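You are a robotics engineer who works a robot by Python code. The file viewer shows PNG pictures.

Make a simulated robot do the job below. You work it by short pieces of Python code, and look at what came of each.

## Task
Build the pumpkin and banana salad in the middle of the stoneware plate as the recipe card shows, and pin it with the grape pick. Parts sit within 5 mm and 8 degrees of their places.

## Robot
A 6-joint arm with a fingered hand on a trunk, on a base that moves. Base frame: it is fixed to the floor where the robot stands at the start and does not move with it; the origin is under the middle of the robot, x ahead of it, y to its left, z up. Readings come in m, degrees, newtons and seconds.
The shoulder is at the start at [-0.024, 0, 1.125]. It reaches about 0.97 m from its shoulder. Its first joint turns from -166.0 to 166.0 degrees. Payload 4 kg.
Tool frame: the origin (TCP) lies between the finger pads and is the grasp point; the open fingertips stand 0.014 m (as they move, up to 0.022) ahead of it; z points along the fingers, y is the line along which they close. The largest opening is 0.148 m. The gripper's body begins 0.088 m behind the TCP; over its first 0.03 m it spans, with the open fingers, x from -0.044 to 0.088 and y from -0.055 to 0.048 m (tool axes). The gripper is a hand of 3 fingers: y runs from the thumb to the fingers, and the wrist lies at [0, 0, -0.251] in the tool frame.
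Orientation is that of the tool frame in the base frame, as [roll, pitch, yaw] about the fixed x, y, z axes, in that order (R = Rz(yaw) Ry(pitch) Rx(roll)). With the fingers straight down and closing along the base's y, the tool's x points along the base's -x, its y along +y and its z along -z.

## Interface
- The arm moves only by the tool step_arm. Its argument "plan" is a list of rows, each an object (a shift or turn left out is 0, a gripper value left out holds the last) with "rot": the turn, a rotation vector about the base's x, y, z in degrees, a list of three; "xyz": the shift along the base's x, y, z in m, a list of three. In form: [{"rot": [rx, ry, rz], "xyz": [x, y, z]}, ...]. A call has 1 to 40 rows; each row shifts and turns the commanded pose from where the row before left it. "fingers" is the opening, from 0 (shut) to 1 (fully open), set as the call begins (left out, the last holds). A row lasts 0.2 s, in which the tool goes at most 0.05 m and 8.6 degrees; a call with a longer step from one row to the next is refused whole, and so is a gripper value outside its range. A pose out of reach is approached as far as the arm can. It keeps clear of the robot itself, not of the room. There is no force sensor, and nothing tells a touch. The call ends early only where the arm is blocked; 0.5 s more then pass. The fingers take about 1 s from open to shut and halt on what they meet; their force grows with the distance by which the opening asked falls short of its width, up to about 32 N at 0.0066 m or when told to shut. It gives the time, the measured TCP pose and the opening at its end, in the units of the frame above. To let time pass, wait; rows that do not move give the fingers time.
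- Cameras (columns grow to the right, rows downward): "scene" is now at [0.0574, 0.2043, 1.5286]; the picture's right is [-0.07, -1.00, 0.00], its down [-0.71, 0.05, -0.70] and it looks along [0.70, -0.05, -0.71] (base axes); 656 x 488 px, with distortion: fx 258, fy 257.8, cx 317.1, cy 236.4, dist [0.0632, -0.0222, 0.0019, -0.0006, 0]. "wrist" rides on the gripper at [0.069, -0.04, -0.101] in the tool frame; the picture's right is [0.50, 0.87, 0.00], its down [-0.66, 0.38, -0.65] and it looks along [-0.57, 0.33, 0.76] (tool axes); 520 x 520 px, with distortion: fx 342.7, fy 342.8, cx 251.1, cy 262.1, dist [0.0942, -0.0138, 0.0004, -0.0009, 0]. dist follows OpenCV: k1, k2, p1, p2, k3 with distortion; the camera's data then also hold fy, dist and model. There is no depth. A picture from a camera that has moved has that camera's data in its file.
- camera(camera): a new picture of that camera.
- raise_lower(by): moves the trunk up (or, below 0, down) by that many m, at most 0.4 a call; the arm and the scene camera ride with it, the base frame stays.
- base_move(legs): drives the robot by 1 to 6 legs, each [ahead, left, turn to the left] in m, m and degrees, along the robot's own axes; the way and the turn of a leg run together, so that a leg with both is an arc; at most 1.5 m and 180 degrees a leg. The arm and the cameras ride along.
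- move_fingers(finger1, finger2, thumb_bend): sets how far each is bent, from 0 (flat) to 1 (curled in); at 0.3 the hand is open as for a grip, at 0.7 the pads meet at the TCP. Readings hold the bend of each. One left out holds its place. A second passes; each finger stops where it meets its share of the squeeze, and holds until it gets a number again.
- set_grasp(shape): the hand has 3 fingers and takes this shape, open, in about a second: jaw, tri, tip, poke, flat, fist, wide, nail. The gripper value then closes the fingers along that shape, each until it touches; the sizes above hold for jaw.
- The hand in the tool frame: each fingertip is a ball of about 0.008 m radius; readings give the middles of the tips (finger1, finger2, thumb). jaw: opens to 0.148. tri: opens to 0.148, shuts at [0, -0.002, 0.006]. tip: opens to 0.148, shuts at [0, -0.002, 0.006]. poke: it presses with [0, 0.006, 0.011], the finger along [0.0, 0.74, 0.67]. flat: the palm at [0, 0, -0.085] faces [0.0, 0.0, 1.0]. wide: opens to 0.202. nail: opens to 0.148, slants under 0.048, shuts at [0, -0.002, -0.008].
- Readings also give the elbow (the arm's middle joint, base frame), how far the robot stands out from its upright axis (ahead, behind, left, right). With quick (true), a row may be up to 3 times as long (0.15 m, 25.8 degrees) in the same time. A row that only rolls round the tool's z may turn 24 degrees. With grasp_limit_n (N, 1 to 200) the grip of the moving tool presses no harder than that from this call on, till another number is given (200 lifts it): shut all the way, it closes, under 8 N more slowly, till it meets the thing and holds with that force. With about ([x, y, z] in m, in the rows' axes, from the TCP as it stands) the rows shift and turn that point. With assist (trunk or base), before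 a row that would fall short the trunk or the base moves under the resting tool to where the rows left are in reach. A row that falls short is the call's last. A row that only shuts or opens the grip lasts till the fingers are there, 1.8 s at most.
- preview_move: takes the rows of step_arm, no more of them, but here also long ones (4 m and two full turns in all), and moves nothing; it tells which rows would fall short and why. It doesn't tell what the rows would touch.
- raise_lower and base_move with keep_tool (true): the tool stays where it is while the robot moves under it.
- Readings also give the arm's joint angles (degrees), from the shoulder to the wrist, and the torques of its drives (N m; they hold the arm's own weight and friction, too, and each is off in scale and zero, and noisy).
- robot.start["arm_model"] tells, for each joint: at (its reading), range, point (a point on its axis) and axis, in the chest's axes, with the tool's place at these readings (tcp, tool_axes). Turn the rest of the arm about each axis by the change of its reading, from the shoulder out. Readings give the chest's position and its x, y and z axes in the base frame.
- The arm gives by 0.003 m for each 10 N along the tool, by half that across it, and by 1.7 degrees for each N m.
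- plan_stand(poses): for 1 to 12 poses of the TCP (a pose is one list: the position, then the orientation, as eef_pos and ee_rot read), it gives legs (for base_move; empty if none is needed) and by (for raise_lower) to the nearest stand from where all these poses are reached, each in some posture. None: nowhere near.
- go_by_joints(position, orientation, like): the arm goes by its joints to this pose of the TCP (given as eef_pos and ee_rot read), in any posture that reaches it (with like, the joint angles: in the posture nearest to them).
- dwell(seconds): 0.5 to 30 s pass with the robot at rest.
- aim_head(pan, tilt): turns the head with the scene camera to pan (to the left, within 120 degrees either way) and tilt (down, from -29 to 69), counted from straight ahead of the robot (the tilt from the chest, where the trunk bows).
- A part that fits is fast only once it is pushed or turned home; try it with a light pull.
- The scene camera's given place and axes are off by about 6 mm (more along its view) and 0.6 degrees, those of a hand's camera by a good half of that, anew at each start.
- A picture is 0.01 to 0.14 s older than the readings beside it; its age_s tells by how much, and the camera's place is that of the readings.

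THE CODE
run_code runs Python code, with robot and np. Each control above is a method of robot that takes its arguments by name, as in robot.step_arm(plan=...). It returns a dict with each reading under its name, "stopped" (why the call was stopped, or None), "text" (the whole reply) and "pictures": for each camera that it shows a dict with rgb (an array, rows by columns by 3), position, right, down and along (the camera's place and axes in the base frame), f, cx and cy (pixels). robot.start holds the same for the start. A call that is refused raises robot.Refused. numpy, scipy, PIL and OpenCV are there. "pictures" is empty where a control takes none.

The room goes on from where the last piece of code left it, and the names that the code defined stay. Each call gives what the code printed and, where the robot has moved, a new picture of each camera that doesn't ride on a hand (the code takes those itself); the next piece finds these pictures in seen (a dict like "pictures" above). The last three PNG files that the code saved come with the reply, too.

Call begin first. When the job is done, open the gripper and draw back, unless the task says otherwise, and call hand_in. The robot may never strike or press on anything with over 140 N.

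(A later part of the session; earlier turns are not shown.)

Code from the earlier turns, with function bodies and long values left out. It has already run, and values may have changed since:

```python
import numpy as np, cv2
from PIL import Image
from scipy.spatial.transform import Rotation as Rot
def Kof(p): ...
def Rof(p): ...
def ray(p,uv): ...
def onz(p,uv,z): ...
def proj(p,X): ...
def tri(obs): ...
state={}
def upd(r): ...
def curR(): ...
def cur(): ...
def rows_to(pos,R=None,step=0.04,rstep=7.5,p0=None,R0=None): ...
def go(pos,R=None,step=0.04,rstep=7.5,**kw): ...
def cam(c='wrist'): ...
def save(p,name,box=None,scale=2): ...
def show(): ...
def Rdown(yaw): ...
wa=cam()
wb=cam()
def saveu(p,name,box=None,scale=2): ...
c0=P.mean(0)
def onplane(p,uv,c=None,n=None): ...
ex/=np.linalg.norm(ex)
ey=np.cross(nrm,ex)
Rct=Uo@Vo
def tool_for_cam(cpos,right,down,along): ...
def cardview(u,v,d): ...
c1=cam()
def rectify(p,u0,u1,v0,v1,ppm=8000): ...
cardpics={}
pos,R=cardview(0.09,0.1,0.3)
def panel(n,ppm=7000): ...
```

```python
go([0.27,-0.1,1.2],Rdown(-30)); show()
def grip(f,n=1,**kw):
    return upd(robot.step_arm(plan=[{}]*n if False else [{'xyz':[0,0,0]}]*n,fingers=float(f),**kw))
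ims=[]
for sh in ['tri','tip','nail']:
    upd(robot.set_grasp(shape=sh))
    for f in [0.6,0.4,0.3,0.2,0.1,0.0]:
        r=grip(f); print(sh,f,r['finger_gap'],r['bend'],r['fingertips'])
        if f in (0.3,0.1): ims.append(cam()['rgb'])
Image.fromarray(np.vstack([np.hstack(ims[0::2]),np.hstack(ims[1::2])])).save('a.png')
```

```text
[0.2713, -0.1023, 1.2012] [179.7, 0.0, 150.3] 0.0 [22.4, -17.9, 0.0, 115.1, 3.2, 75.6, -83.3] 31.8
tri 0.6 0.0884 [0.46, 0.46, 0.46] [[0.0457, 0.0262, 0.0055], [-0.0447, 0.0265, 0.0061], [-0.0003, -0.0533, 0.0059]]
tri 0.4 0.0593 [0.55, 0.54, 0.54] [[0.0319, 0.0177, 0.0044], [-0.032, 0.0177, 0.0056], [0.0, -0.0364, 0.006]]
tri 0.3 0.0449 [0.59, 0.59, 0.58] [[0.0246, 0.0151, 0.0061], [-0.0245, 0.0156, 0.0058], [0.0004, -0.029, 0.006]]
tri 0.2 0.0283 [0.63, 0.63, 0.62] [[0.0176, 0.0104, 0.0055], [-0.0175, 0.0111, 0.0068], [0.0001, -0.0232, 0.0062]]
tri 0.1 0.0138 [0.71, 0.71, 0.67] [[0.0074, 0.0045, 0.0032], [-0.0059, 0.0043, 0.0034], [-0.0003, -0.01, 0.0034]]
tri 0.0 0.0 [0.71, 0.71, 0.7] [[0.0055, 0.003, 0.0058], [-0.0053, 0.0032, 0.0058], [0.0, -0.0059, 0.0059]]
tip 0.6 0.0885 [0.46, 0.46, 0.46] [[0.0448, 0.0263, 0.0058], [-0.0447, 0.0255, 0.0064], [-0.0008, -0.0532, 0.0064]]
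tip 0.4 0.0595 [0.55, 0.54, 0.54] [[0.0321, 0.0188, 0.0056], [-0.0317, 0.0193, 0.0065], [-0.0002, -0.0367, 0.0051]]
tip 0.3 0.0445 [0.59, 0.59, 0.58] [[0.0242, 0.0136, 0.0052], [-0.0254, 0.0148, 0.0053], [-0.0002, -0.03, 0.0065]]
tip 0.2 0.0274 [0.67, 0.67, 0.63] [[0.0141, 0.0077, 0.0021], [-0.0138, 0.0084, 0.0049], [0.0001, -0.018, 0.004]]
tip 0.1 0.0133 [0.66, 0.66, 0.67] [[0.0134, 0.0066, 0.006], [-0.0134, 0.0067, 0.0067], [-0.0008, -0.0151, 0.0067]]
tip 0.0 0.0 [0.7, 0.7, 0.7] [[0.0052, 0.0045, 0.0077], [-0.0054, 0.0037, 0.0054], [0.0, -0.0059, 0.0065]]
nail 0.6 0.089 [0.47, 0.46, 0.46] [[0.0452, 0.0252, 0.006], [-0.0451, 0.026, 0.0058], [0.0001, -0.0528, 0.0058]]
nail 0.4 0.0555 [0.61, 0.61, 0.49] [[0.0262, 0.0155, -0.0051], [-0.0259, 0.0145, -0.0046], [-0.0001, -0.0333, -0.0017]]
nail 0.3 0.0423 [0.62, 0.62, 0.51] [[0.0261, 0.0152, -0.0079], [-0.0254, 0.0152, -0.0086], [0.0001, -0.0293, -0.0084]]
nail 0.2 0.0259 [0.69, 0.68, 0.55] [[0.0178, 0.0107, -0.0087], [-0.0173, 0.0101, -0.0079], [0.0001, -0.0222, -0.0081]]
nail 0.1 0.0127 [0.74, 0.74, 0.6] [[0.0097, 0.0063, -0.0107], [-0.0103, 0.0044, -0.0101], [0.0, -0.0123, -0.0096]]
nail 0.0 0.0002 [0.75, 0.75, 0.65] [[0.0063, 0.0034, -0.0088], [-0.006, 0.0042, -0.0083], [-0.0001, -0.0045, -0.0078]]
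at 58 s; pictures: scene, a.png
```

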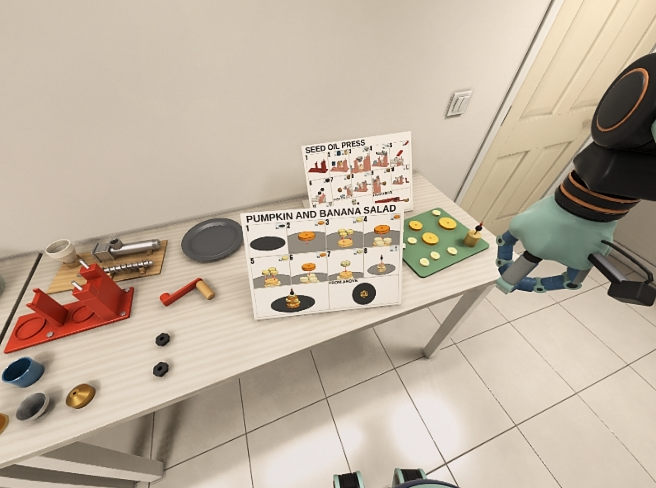

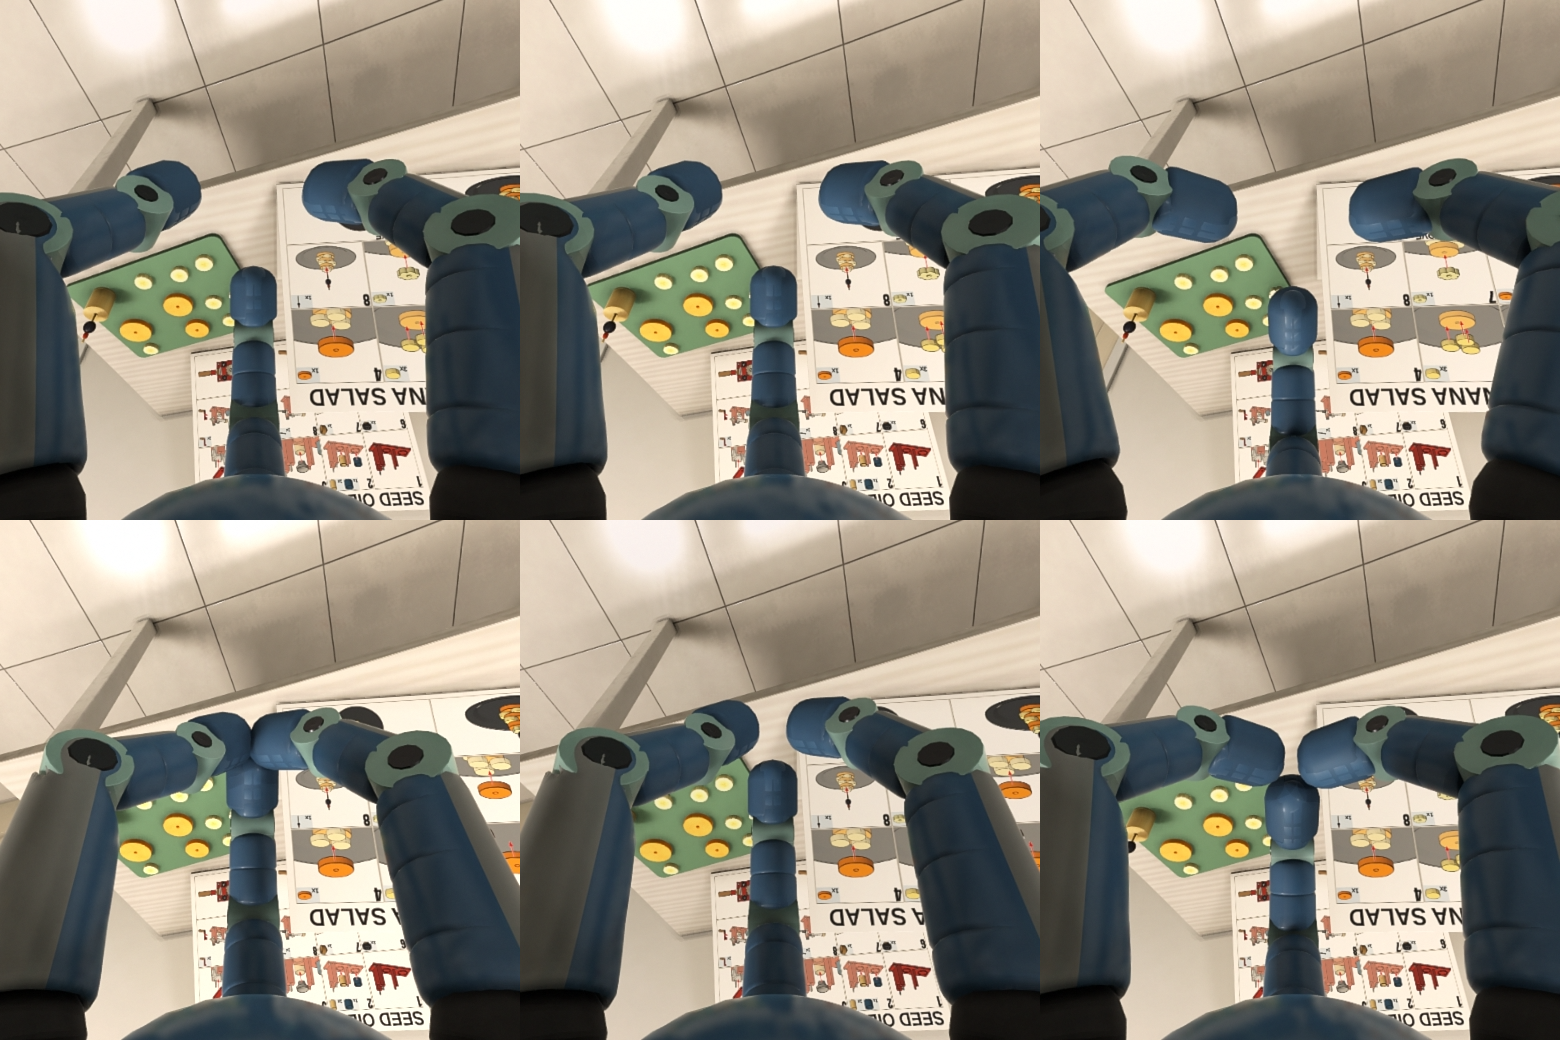

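```python
upd(robot.set_grasp(shape='tri'))
e=lambda yaw: list(map(float,Rdown(yaw).as_euler('xyz',degrees=True)))
for poses in ([[0.753,0.543,0.85]+e(-14),[0.753,0.543,1.05]+e(-14)],[[0.82,-0.33,0.85]+e(-14),[0.6,-0.2,0.85]+e(-14),[0.67,-0.4,1.05]+e(-14)]):
    print(robot.plan_stand(poses=poses)['text'])
upd(robot.aim_head(pan=0,tilt=69)); s2=cam('scene'); save(s2,'a.png')
print(state)
```

```text
legs: [[0.3, 0.45, 0.0], [0.0, 0.0, 15.0]]
by: -0.2
legs: [[0.3, -0.15, 0.0]]
by: 0.0
{'stopped': None, 'clock': 60.6, 'eef_pos': [0.2709, -0.1024, 1.201], 'ee_rot': [-179.9, -0.1, 150.3], 'finger_gap': 0.1466, 'shape': 'tri', 'bend': [0.3, 0.3, 0.31], 'fingertips': [[0.072, 0.0416, 0.0055], [-0.0709, 0.0414, 0.0058], [-0.0001, -0.0823, 0.0061]], 'joint angles': [22.2, -17.8, 0.0, 115.0, 2.9, 75.8, -82.9], 'joint torques': [-0.25, -5.53, -0.04, -7.36, -0.03, -0.06, 0.03], 'elbow': [-0.0504, 0.0289, 1.5028], 'trunk travel left (down, up)': [-0.275, 0.042], 'robot x, y, heading': [-0.0016, 0.0025, -0.0], 'stands out': [0.361, 0.278, 0.335, 0.26], 'chest position': [-0.0533, -0.0, 1.1289], 'chest axes': [[0.9912, 0.0, -0.1322], [0.0, 1.0, 0.0], [0.1322, 0.0, 0.9912]], 'head pan, tilt': [-0.1, 68.8], 'arm_model': {'at': [-35.58, -7.68, 0.0, 111.95, -4.72, 69.59, -53.0], 'range': [[-164.0, 164.0], [-84.0, 118.0], [0.0, 0.0], [2.0, 147.0], [-164.0, 164.0], [-115.0, 115.0], [-172.0, 172.0]], 'point': [[0.03, 0.0, -0.1675], [0.03, 0.0, 0.0], [0.0178, -0.0087, 0.1113], [0.0199, -0.0072, 0.3761], [0.1147, 0.0606, 0.3857], [0.3, 0.1932, 0.3278], [0.3092, 0.1932, 0.2584]], 'axis': [[0.0, 0.0, -1.0], [-0.5819, 0.8133, 0.0], [0.0, 0.0, 0.0], [-0.5819, 0.8133, 0.0], [0.7882, 0.564, -0.2464], [-0.5964, 0.7987, -0.0797], [0.1325, 0.0001, -0.9912]], 'slides': [False, False, False, False, False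, False, False], 'tcp': [0.3332, 0.1932, 0.0794], 'tool_axes': [[-0.9912, 0.0001, -0.1325], [0.0001, 1.0, 0.0001], [0.1325, 0.0001, -0.9912]]}, "joints allow a turn about the tool's z of": [250.0, -90.0], 'taken': ''}
at 61 s; pictures: scene, a.png
```

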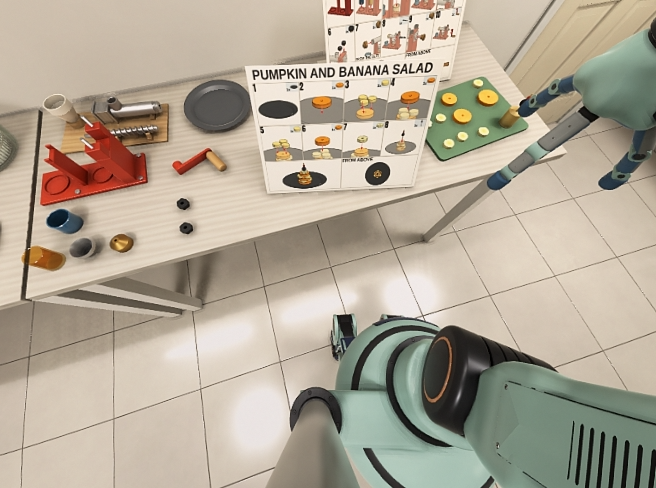

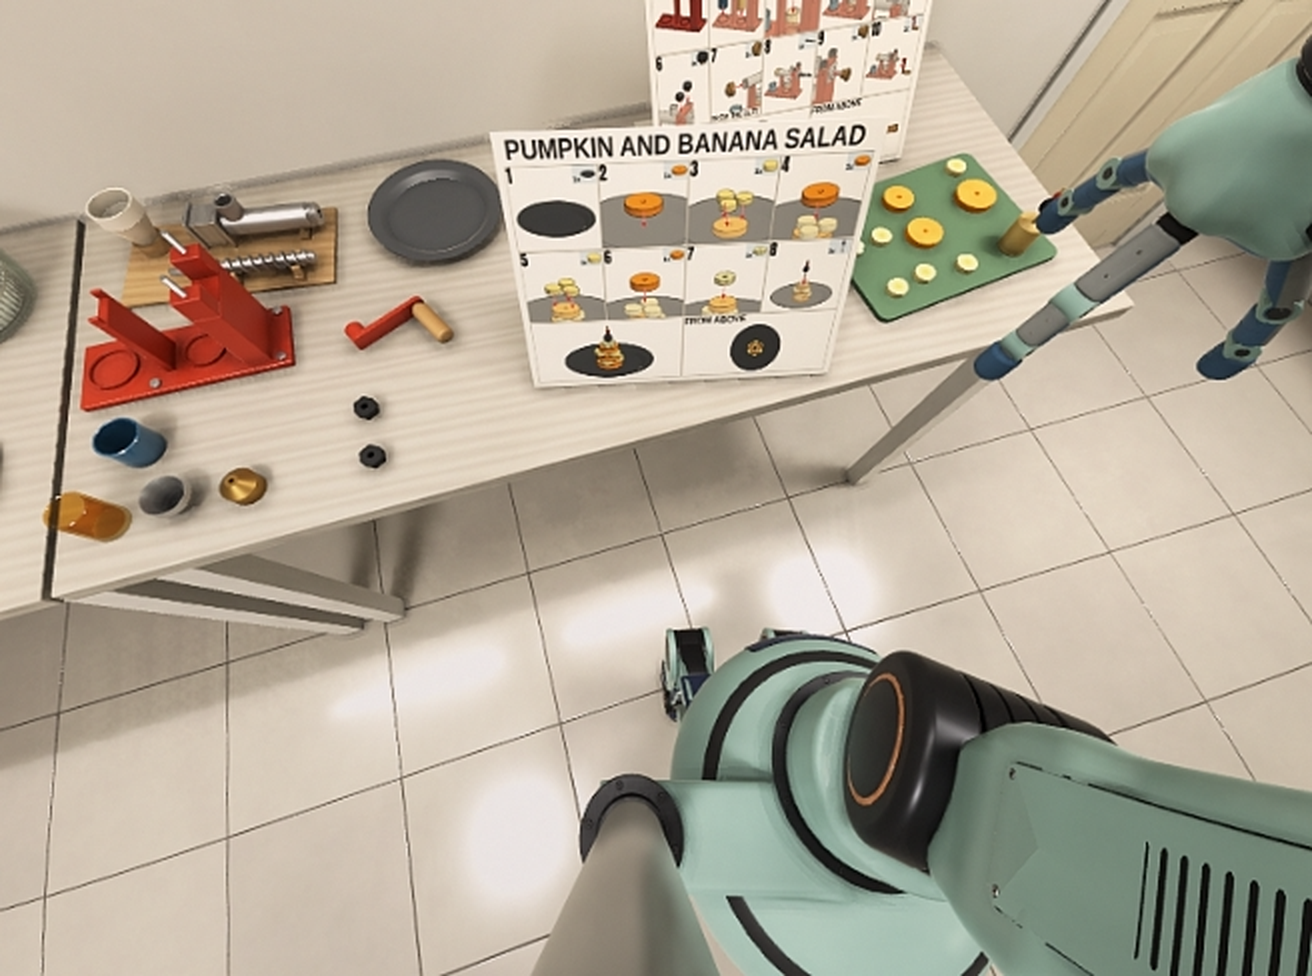

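```python
go([0.1,-0.4,1.2],Rdown(-80)); show(); print(state['stands out'])
for by in (-0.1,-0.1,-0.07,0.27):
    r=upd(robot.raise_lower(by=by)); print(by,state['chest position'],state['chest axes'][0],state['stands out'],state['eef_pos'],state['trunk travel left (down, up)'],state['robot x, y, heading'])
```

```text
[0.2343, -0.1664, 1.2018] [179.8, 0.2, 139.1] 0.1466 [38.4, -17.7, 0.0, 115.8, 5.1, 75.8, -88.6] 61.4
[0.324, 0.278, 0.335, 0.26]
-0.1 [-0.0635, -0.0003, 1.0761] [0.9855, 0.0, -0.17] [0.326, 0.303, 0.335, 0.26] [0.2351, -0.1671, 1.1492] [-0.223, 0.094] [-0.0015, 0.0025, -0.0]
-0.1 [-0.0664, -0.0001, 1.0593] [0.9842, 0.0, -0.1771] [0.325, 0.307, 0.335, 0.26] [0.2334, -0.1663, 1.1299] [-0.204, 0.112] [-0.0016, 0.0025, -0.0]
-0.07 [-0.067, -0.0, 1.0553] [0.9839, 0.0, -0.1784] [0.325, 0.308, 0.335, 0.26] [0.2345, -0.1674, 1.1256] [-0.199, 0.118] [-0.0016, 0.0025, -0.0]
0.27 [-0.0394, 0.0006, 1.1706] [0.9978, 0.0, -0.067] [0.322, 0.26, 0.335, 0.26] [0.2323, -0.1678, 1.2416] [-0.317, 0.0] [-0.0016, 0.0025, -0.0]
at 66 s; pictures: scene
```

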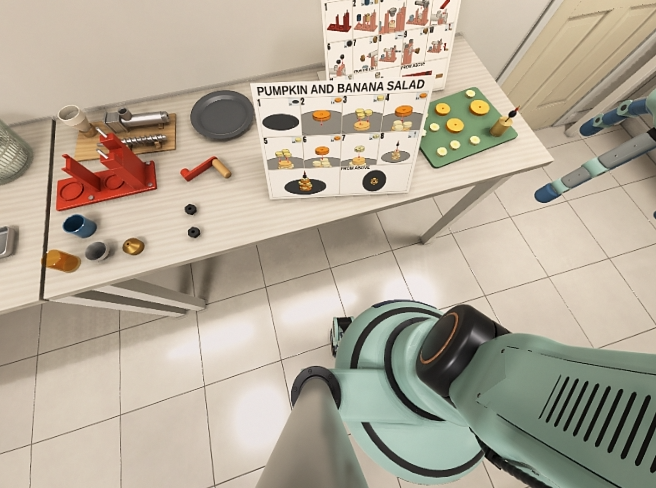

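```python
print(r['text'])
print(robot.preview_move(plan=rows_to([0.1,-0.4,1.24],Rdown(-80)))['text'])
r=go([0.1,-0.4,1.24],Rdown(-80)); print(r['text'])
```

```text
clock: 66.3
eef_pos: [0.2323, -0.1678, 1.2416]
ee_rot: [-180.0, -0.1, 139.2]
finger_gap: 0.1466
shape: tri
bend: [0.3, 0.3, 0.3]
fingertips: [[0.072, 0.0416, 0.0055], [-0.0709, 0.0414, 0.0058], [-0.0001, -0.0823, 0.0061]]
joint angles: [37.6, -16.8, 0.0, 118.1, 2.4, 75.7, -87.3]
joint torques: [0.26, -3.68, -0.1, -7.43, 0.1, -0.03, -0.02]
elbow: [-0.0374, 0.0452, 1.54]
out of reach, approached as far as the arm can: row 1
trunk travel left (down, up): [-0.317, 0.0]
robot x, y, heading: [-0.0016, 0.0025, -0.0]
stands out: [0.322, 0.26, 0.335, 0.26]
chest position: [-0.0394, 0.0006, 1.1706]
chest axes: [[0.9978, 0.0, -0.067], [0.0, 1.0, 0.0], [0.067, 0.0, 0.9978]]
head pan, tilt: [-0.1, 68.8]
would fall short: row 1, 2, 3, 4, 5, 6, 7 (row 1: the arm would meet the robot's body; short by 0.026 m and 4.0 degrees; another posture of the arm reaches the last pose; with assist the robot looks for a place from which the rows are in reach)
fingertips at the last pose, as now bent (base frame): [[0.13, -0.323, 1.235], [0.154, -0.463, 1.235], [0.021, -0.414, 1.235]]
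clock: 67.0
eef_pos: [0.2275, -0.1782, 1.243]
ee_rot: [180.0, 0.1, 137.3]
finger_gap: 0.1466
shape: tri
bend: [0.3, 0.3, 0.3]
fingertips: [[0.072, 0.0416, 0.0055], [-0.0709, 0.0414, 0.0058], [-0.0001, -0.0823, 0.0061]]
joint angles: [40.3, -16.5, 0.0, 117.8, 2.7, 75.7, -88.2]
joint torques: [-0.27, -3.93, 0.03, -7.74, -0.13, 0.01, -0.01]
elbow: [-0.0365, 0.0439, 1.5436]
out of reach, approached as far as the arm can: row 1 (row 1: the arm would meet the robot's body; short by 0.027 m and 4.0 degrees)
joints allow a turn about the tool's z of: [260.0, -80.0]
trunk travel left (down, up): [-0.317, 0.0]
robot x, y, heading: [-0.0016, 0.0025, -0.0]
stands out: [0.318, 0.26, 0.335, 0.26]
chest position: [-0.0354, -0.0012, 1.1718]
chest axes: [[0.9976, 0.0, -0.0686], [0.0, 1.0, -0.0001], [0.0686, 0.0001, 0.9976]]
head pan, tilt: [-0.1, 68.8]
at 67 s; pictures: scene
```

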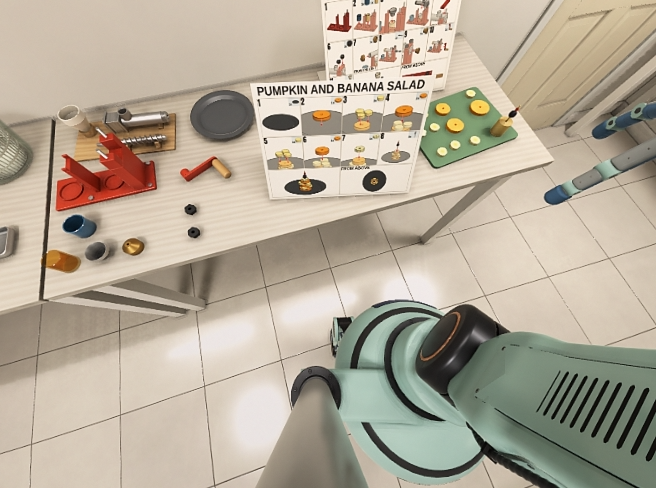

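```python
def upd(r):
    for k in r:
        if k not in('pictures','text'): state[k]=r[k]
    if r.get('stopped'): print('STOPPED:',r['stopped'])
    for l in r.get('text','').split('\n'):
        if 'out of reach' in l or 'short' in l or 'blocked' in l or 'bump' in l: print('!!',l); r['stopped']=r.get('stopped') or l
    return r
go([0.3,-0.3,1.24],Rdown(-60)); go([0.0,-0.5,1.24],Rdown(-120)); show(); print(state['stands out'])
for by in (-0.1,-0.1,-0.1,0.32):
    r=upd(robot.raise_lower(by=by)); print(by,state['chest position'],state['chest axes'][0],state['stands out'],state['eef_pos'],state['trunk travel left (down, up)'],state['robot x, y, heading'])
```

```text
[-0.0012, -0.4988, 1.2428] [179.7, 0.0, 60.2] 0.1466 [92.1, 18.0, 0.0, 81.6, 4.2, 80.5, -63.0] 70.7
[0.26, 0.26, 0.335, 0.59]
-0.1 [-0.0643, 0.0003, 1.0705] [0.985, 0.0, -0.1724] [0.26, 0.304, 0.335, 0.59] [-0.0002, -0.4994, 1.1447] [-0.217, 0.1] [-0.0015, 0.0025, -0.0]
-0.1 [-0.0629, -0.0008, 0.9731] [0.978, 0.0, -0.2086] [0.26, 0.317, 0.335, 0.591] [-0.0002, -0.4991, 1.0433] [-0.117, 0.2] [-0.0016, 0.0025, -0.0]
-0.1 [-0.0435, -0.0003, 0.8708] [0.97, 0.0, -0.243] [0.26, 0.31, 0.335, 0.59] [-0.0014, -0.4992, 0.9433] [-0.017, 0.3] [-0.0016, 0.0025, -0.0]
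!! out of reach, approached as far as the arm can: row 1
0.32 [-0.0373, -0.0005, 1.17] [0.9977, 0.0, -0.0678] [0.26, 0.26, 0.335, 0.59] [-0.0033, -0.4999, 1.2416] [-0.317, 0.0] [-0.0019, 0.0025, -0.0]
at 80 s; pictures: scene
```

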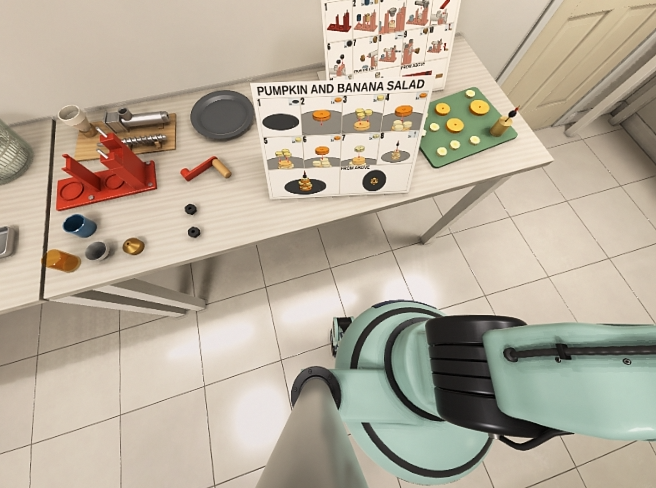

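```python
go([0.0,-0.55,1.2],Rdown(-210)); go([0.0,-0.55,1.1],Rdown(-300)); show()
wr=cam(); 
im=wr['rgb'].copy()
for z in (0.2,0.4,0.6,0.76,0.84,1.0):
    for x in (0,0.1,0.15,0.2,0.26):
        uv=proj(wr,[x,0,z])[0]; cv2.circle(im,tuple(map(int,uv)),2,(255,0,0) if z==0.84 else (0,0,255),-1)
Image.fromarray(im).rotate(180).resize((1040,1040),Image.LANCZOS).save('a.png')
```

```text
[0.0001, -0.5493, 1.0997] [-179.9, -0.1, -120.0] 0.1466 [90.6, 30.5, 0.0, 86.2, 4.4, 63.3, 117.4] 86.0
at 86 s; pictures: scene, a.png
```

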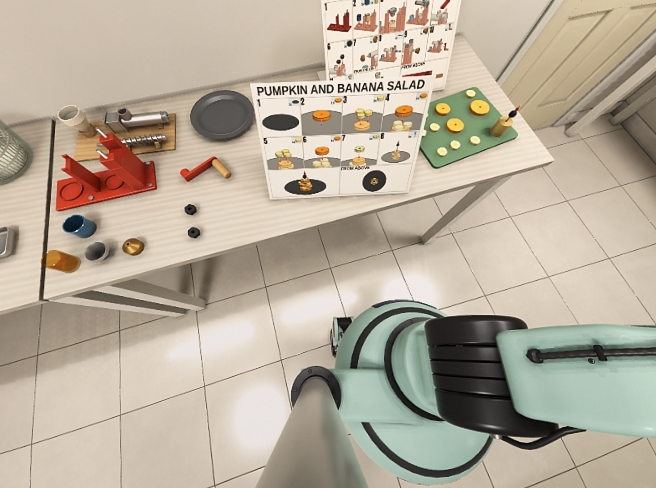

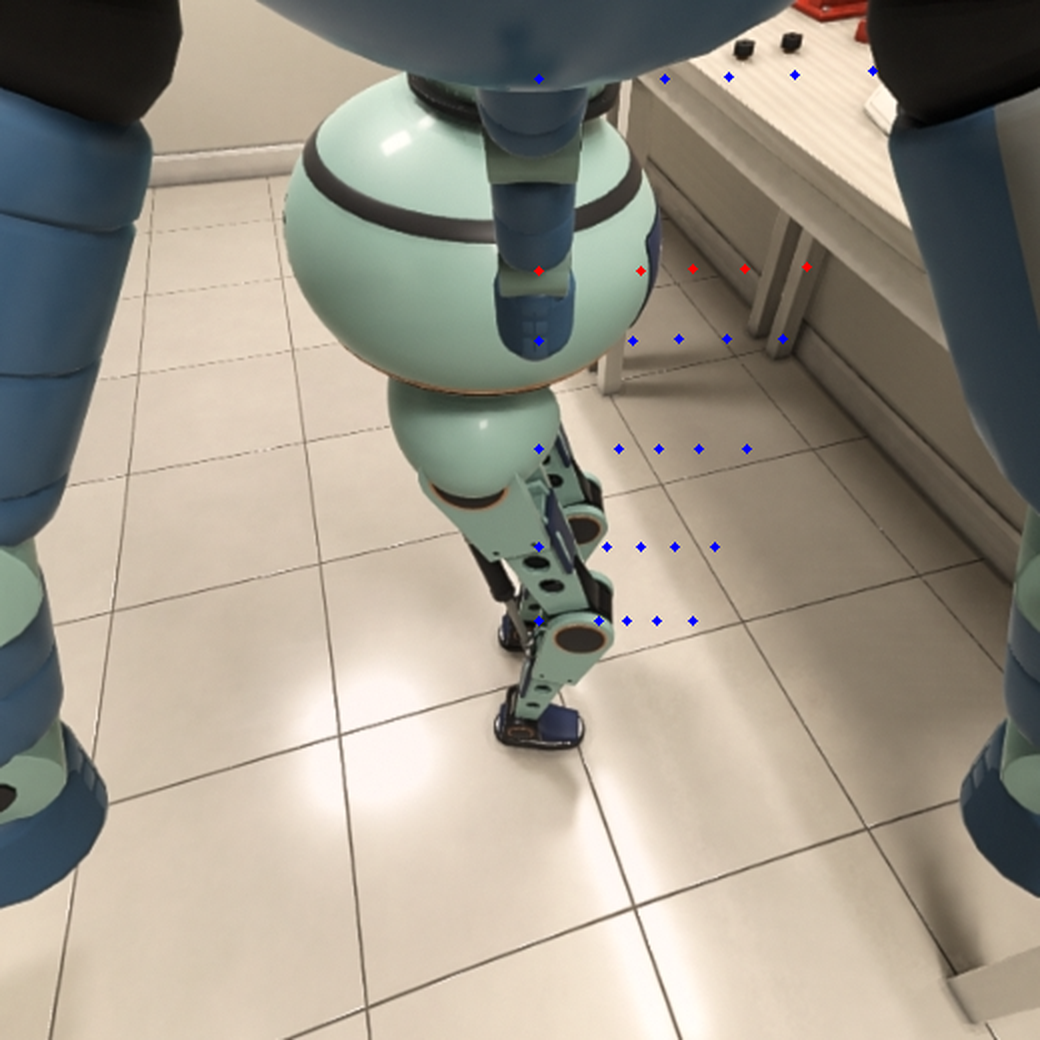

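```python
go([0.0,-0.55,1.2],Rdown(-210)); go([0.0,-0.5,1.24],Rdown(-120)); go([0.3,-0.3,1.24],Rdown(-60)); go([0.36,-0.2,1.24],Rdown(-30)); show()
w1=cam()
s3=cam('scene')
print('leg',onz(s2,(424,240),0),onz(s2,(200,306),0),onz(wa,(113,110),0))
for z in (0.84,0.85):
    E=np.array([onz(wa,(0,229),z),onz(wa,(260,161),z),onz(wa,(519,79),z),onz(wb,(0,178),z),onz(wb,(260,99),z),onz(wb,(519,9),z)])
    print(E.round(3)); print(np.polyfit(E[:,1],E[:,0],1))
save(w1,'a.png')
```

```text
[0.3615, -0.2008, 1.2407] [179.8, 0.0, 150.0] 0.1466 [30.3, 2.0, 0.0, 98.5, 2.3, 76.2, -90.9] 95.6
leg [ 0.58757873 -0.44713192  0.        ] [0.1980725  0.86006187 0.        ] [ 0.58669456 -0.4486384   0.        ]
[[ 0.497 -0.336  0.84 ]
 [ 0.384  0.042  0.84 ]
 [ 0.296  0.319  0.84 ]
 [ 0.418 -0.085  0.84 ]
 [ 0.312  0.258  0.84 ]
 [ 0.238  0.504  0.84 ]]
[-0.30799608  0.39352619]
[[ 0.489 -0.327  0.85 ]
 [ 0.38   0.042  0.85 ]
 [ 0.294  0.312  0.85 ]
 [ 0.413 -0.077  0.85 ]
 [ 0.309  0.258  0.85 ]
 [ 0.237  0.498  0.85 ]]
[-0.30692598  0.38968603]
at 96 s; pictures: scene, a.png
```

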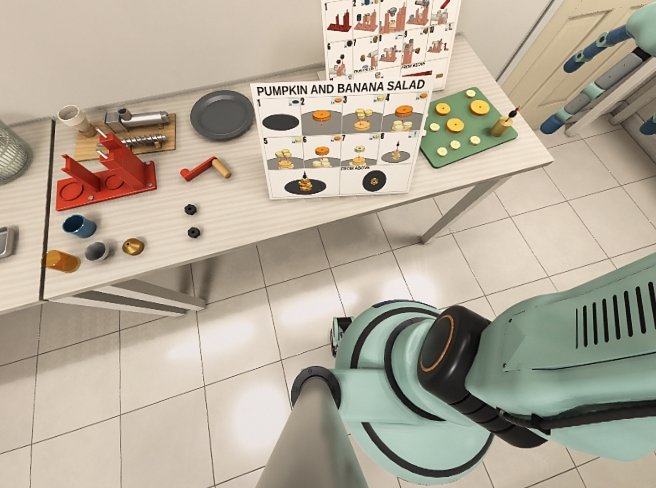

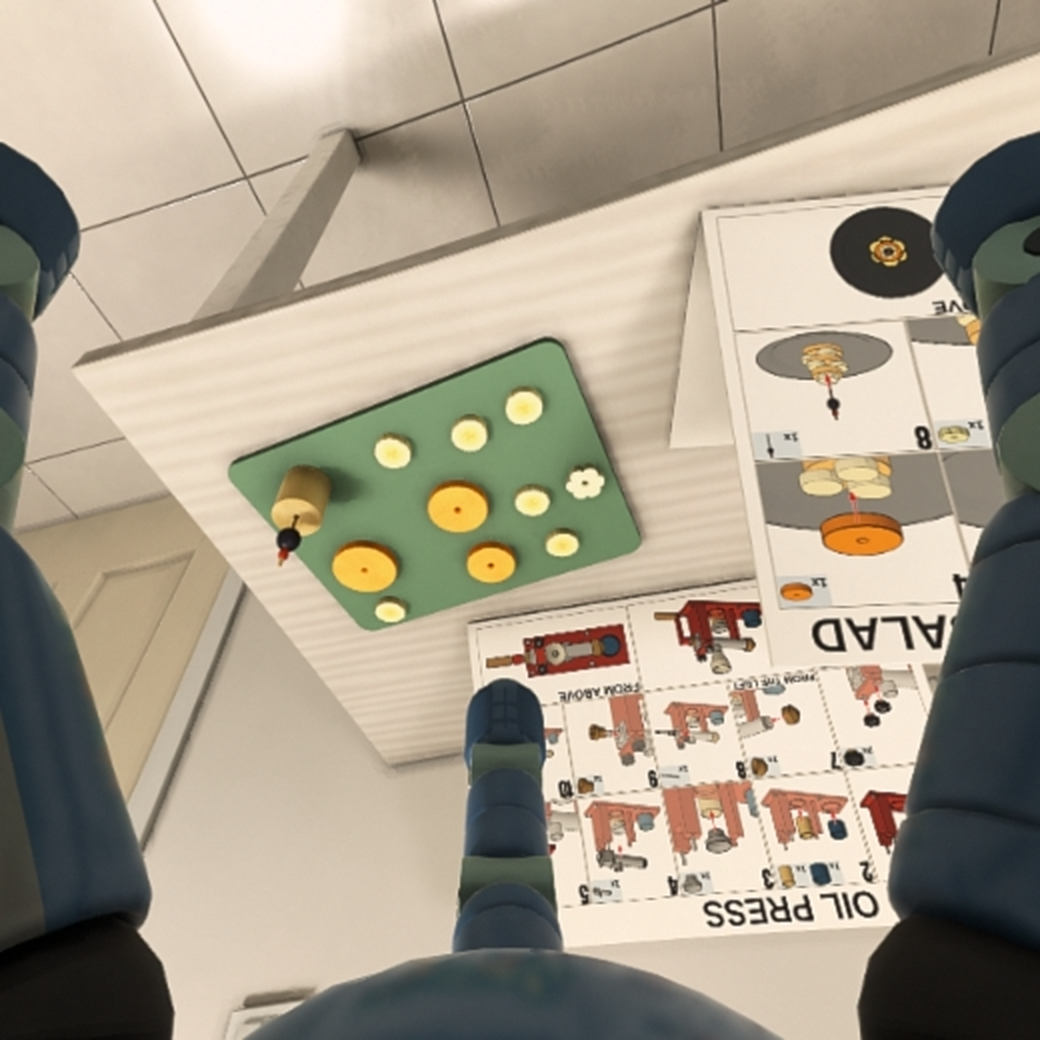

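```python
items=dict(b1=((237,557),(523,408)),b2=((187,581),(469,435)),b3=((113,596),(392,453)),b4=((274,637),(532,502)),b5=((319,673),(563,545)),b6=((161,733),(390,611)),fl=((323,621),(586,483)),pm=((198,644),(457,510)),ps=((250,692),(491,565)),pl=((118,697),(364,570)))
TH=np.radians(17.07); nT=np.array([np.cos(TH),np.sin(TH),0]); tT=np.array([-np.sin(TH),np.cos(TH),0])
pos0={}
for k,(a,b) in items.items():
    X,e=tri([(wa,np.array(a)/2-.25),(w1,np.array(b)/2-.25)]);pos0[k]=X;print(k,X.round(4),e,(X@nT).round(3),(X@tT).round(3))
print(tri([(wa,(181,196)),(w1,(351,104.5))]))
print('plate',onz(wb,(407,330),0.855),onz(wb,(407,330),0.855)@nT,onz(wb,(407,330),0.855)@tT)
```

```text
b1 [ 0.5728 -0.1815  0.8627] [array([-0.3, -0.4]), array([0.2, 0.5])] 0.494 -0.342
b2 [ 0.596  -0.2255  0.8663] [array([-0.3, -0.5]), array([0.3, 0.5])] 0.504 -0.391
b3 [ 0.6158 -0.291   0.8636] [array([-0.4, -0.6]), array([0.3, 0.6])] 0.503 -0.459
b4 [ 0.6686 -0.1718  0.8642] [array([-0.2, -0.4]), array([0.2, 0.4])] 0.589 -0.361
b5 [ 0.7217 -0.1412  0.8632] [array([-0.1, -0.2]), array([0.1, 0.2])] 0.648 -0.347
b6 [ 0.8165 -0.3145  0.8615] [array([-0.4, -0.8]), array([0.4, 0.8])] 0.688 -0.54
fl [ 0.647  -0.1253  0.8649] [array([-0.2, -0.3]), array([0.2, 0.3])] 0.582 -0.31
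pm [ 0.677  -0.2394  0.8647] [array([-0.2, -0.3]), array([0.2, 0.3])] 0.577 -0.428
ps [ 0.7457 -0.2094  0.8659] [array([-0.3, -0.5]), array([0.2, 0.5])] 0.651 -0.419
pl [ 0.7523 -0.3327  0.8649] [array([-0.3, -0.4]), array([0.2, 0.4])] 0.621 -0.539
(array([ 0.42901478, -0.06500436,  0.85257338]), [array([-0.2, -0.2]), array([0.1, 0.3])])
plate [0.7139972  0.54047497 0.855     ] 0.8411943051983007 0.30707872075688497
at 96 s; pictures: none, as the robot has not moved
```

```python
def base_nt():
    x,y,h=state['robot x, y, heading']; X=np.array([x,y,0]); return X@nT,X@tT,h-np.degrees(TH)
def NT(n,t,z): return n*nT+t*tT+np.array([0,0,z])
def toNT(X): X=np.array(X); return np.array([X@nT,X@tT,X[2]])
def base_to(n,t,h=0):
    n0,t0,h0=base_nt(); legs=[]
    if abs(h-h0)>1.0: legs.append([0,0,float(h-h0)]); hh=np.radians(h)
    else: hh=np.radians(h0)
    dn,dt=n-n0,t-t0
    legs.append([float(dn*np.cos(hh)+dt*np.sin(hh)),float(-dn*np.sin(hh)+dt*np.cos(hh)),0])
    r=upd(robot.base_move(legs=legs)); print('base',np.round(base_nt(),3)); return r
r=base_to(0.13,-0.33); print(r['text'])
upd(robot.aim_head(pan=-20,tilt=55))
```

```text
base [ 0.132 -0.334  0.03 ]
clock: 100.2
eef_pos: [0.6253, -0.3651, 1.2409]
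ee_rot: [179.8, 0.0, 167.0]
finger_gap: 0.1466
shape: tri
bend: [0.3, 0.3, 0.3]
fingertips: [[0.072, 0.0416, 0.0055], [-0.0709, 0.0414, 0.0058], [-0.0001, -0.0823, 0.0061]]
joint angles: [30.4, 2.0, 0.0, 98.5, 2.3, 76.2, -90.9]
joint torques: [0.12, -10.94, -0.05, -7.23, -0.05, -0.13, 0.05]
elbow: [0.2908, -0.2865, 1.5398]
trunk travel left (down, up): [-0.316, 0.001]
robot x, y, heading: [0.2246, -0.2801, 17.1]
stands out: [0.451, 0.26, 0.335, 0.282]
chest position: [0.1866, -0.2898, 1.1715]
chest axes: [[0.954, 0.2919, -0.0684], [-0.2926, 0.9562, -0.0005], [0.0652, 0.0204, 0.9977]]
head pan, tilt: [-0.1, 68.8]
at 101 s; pictures: scene
```

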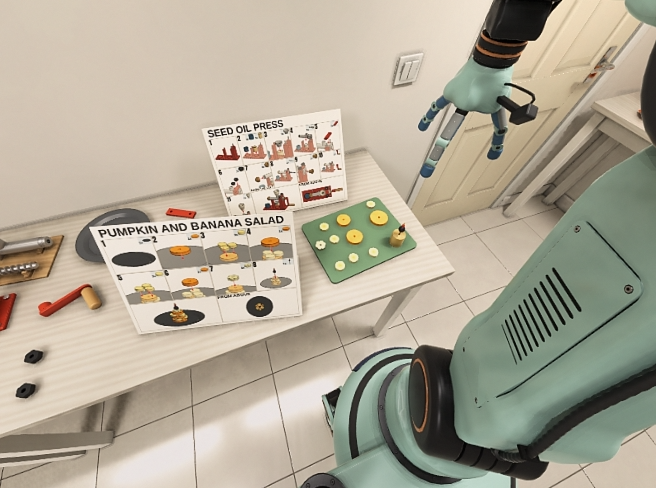

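```python
state['yaw']=-13
def curyaw():
    y=(curR()*Rdown(0).inv()).as_euler('xyz',degrees=True)[2]
    return y+360*np.round((state['yaw']-y)/360)
def gy(pos,yaw=None,step=0.04,rstep=12,**kw):
    """vertical tool, unwrapped yaw"""
    y0=curyaw(); yaw=y0 if yaw is None else yaw
    p0=cur(); pos=np.array(pos,float)
    pure=np.linalg.norm(pos-p0)<1e-4
    n=int(max(1,np.ceil(np.linalg.norm(pos-p0)/step),np.ceil(abs(yaw-y0)/8.0)))
    rows=[];Rp=curR()
    for i in range(1,n+1):
        Ri=Rdown(y0+(yaw-y0)*i/n); rv=(Ri*Rp.inv()).as_rotvec(degrees=True)
        if np.linalg.norm(rv)>8.5: rv*=8.5/np.linalg.norm(rv)
        Rp=Rot.from_rotvec(rv,degrees=True)*Rp
        rows.append({'xyz':list(map(float,(pos-p0)/n)),'rot':list(map(float,rv))})
    state['yaw']=yaw
    for i in range(0,len(rows),40):
        r=upd(robot.step_arm(plan=rows[i:i+40],**kw))
        if r.get('stopped'): 
            state['yaw']=y0+(yaw-y0)*0.5; raise RuntimeError('move ended short: '+str(r['stopped']))
    return r
def snap(wait=0.5):
    if wait: upd(robot.dwell(seconds=wait))
    p=cam(); p['tcp']=cur(); p['R']=curR(); p['tips']=np.array(state['fingertips']); return p
cal=[]
gy([0.66,-0.27,1.06],-13); cal.append(snap()); show()
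save(cal[-1],'a.png')
gy([0.66,-0.27,1.06],-100); cal.append(snap()); show()
save(cal[-1],'b.png')
```

```text
[0.6611, -0.2692, 1.0606] [179.8, 0.0, 167.0] 0.1466 [16.0, 15.4, 0.0, 112.0, 1.8, 48.8, -77.1] 103.6
[0.6597, -0.271, 1.0588] [-179.8, 0.3, 80.1] 0.1466 [15.9, 15.5, 0.0, 112.1, 1.2, 48.9, 10.3] 106.7
at 107 s; pictures: scene, a.png, b.png
```

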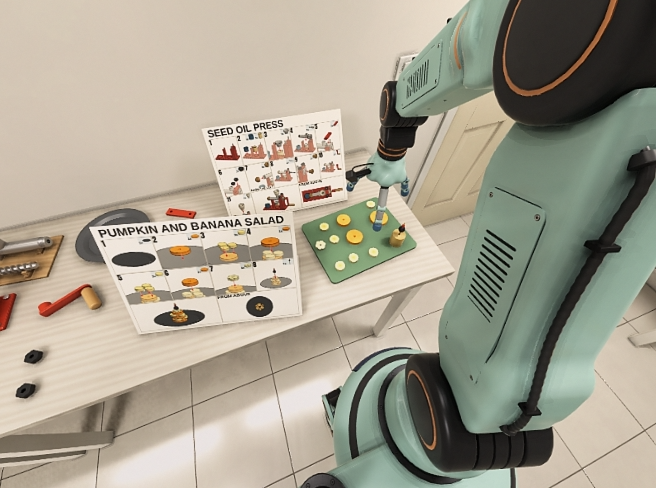

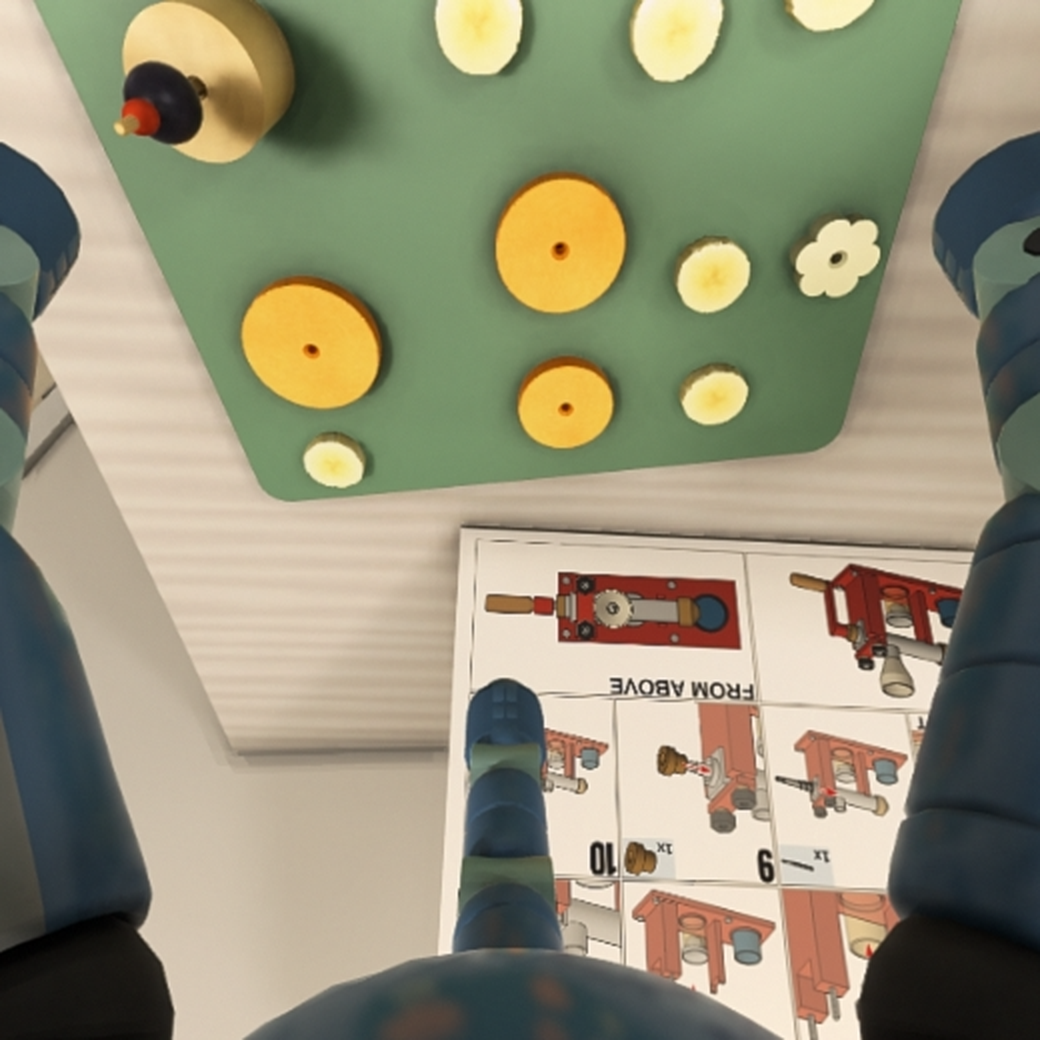

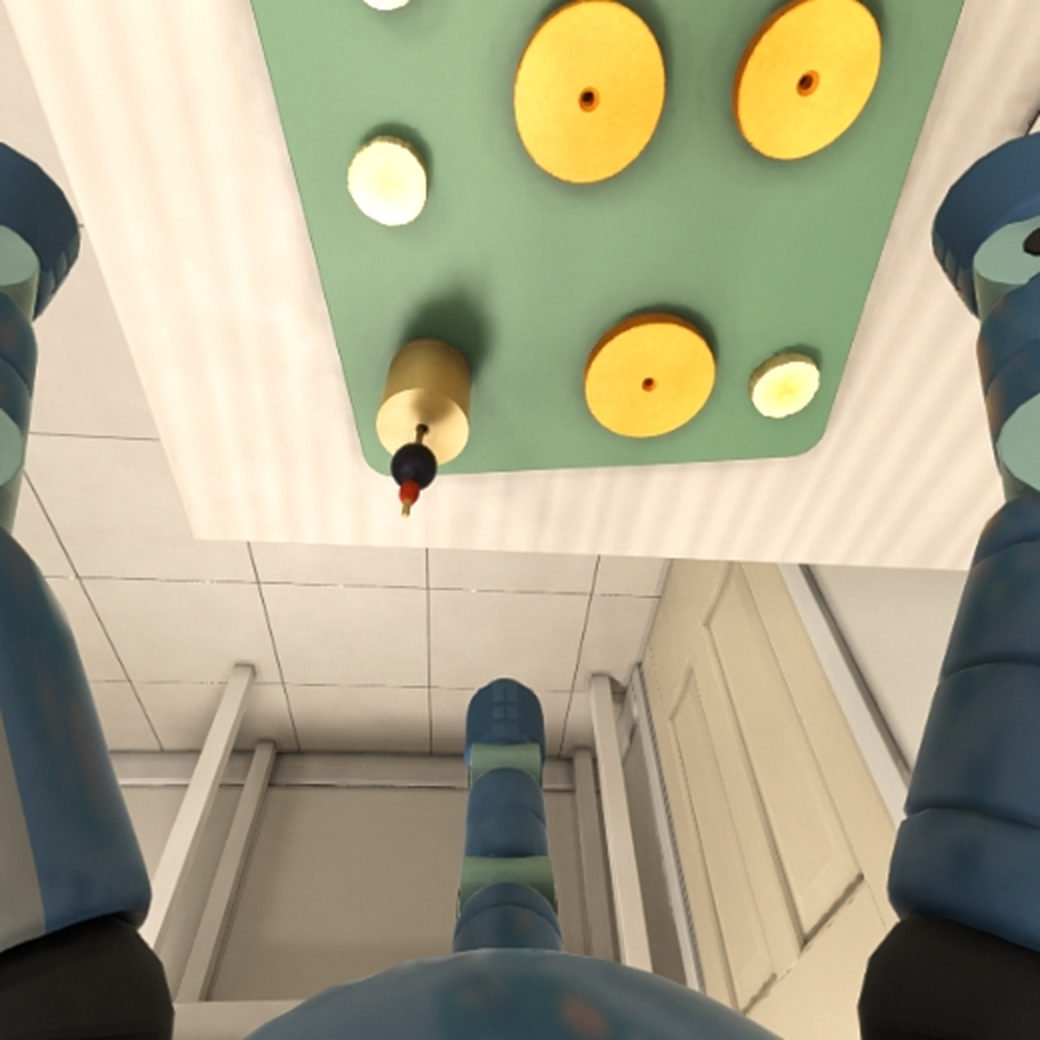

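```python
for pos,yaw in [([0.69,-0.25,0.98],-100),([0.69,-0.24,0.93],-150),([0.68,-0.24,1.0],-200),([0.68,-0.24,0.93],-250),([0.68,-0.28,1.05],-250),([0.69,-0.24,0.92],-100),([0.68,-0.24,0.92],-50),([0.63,-0.24,0.96],-30),([0.68,-0.24,0.91],0),([0.68,-0.25,0.97],50),([0.68,-0.28,1.05],50),([0.58,-0.25,1.02],-13)]:
    gy(pos,yaw,step=0.03); cal.append(snap())
show()
ims=[cv2.resize(c['rgb'],(390,390),interpolation=cv2.INTER_AREA) for c in cal[2:]]
Image.fromarray(np.vstack([np.hstack(ims[i:i+4]) for i in (0,4,8)])).save('a.png')
for c in cal:
    Rt=c['R'].as_matrix(); print((Rt.T@(c['position']-c['tcp'])).round(4), Rot.from_matrix(Rct.T@Rt.T@Rof(c)).as_rotvec(degrees=True).round(2))
```

```text
[0.5819, -0.2495, 1.0207] [-179.7, 0.2, 167.5] 0.1466 [12.0, 10.0, 0.0, 128.8, 0.8, 37.3, -73.1] 133.6
[ 0.0692 -0.0402 -0.0986] [-0.07 -0.03  0.15]
[ 0.0699 -0.0401 -0.101 ] [ 0.08 -0.01  0.09]
[ 0.069  -0.0397 -0.1004] [-0.13 -0.06 -0.09]
[ 0.0683 -0.0402 -0.0994] [-0.14 -0.08 -0.03]
[ 0.0682 -0.0401 -0.1006] [-0.02  0.05  0.02]
[ 0.0685 -0.0395 -0.1   ] [-0.08  0.05 -0.05]
[ 0.068  -0.0405 -0.0995] [-0.03 -0.04  0.02]
[ 0.0682 -0.0382 -0.1003] [-0.19 -0.15  0.05]
[ 0.0668 -0.039  -0.0977] [-0.13 -0.02 -0.04]
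[ 0.0685 -0.0387 -0.1001] [-0.06 -0.19 -0.06]
[ 0.0689 -0.0391 -0.1   ] [-0.09 -0.18 -0.01]
[ 0.0673 -0.0379 -0.0997] [ 0.06  0.03 -0.01]
[ 0.0674 -0.0396 -0.1011] [-0.11 -0.08  0.04]
[ 0.0688 -0.0391 -0.0996] [-0.03 -0.05 -0.03]
at 134 s; pictures: scene, a.png
```

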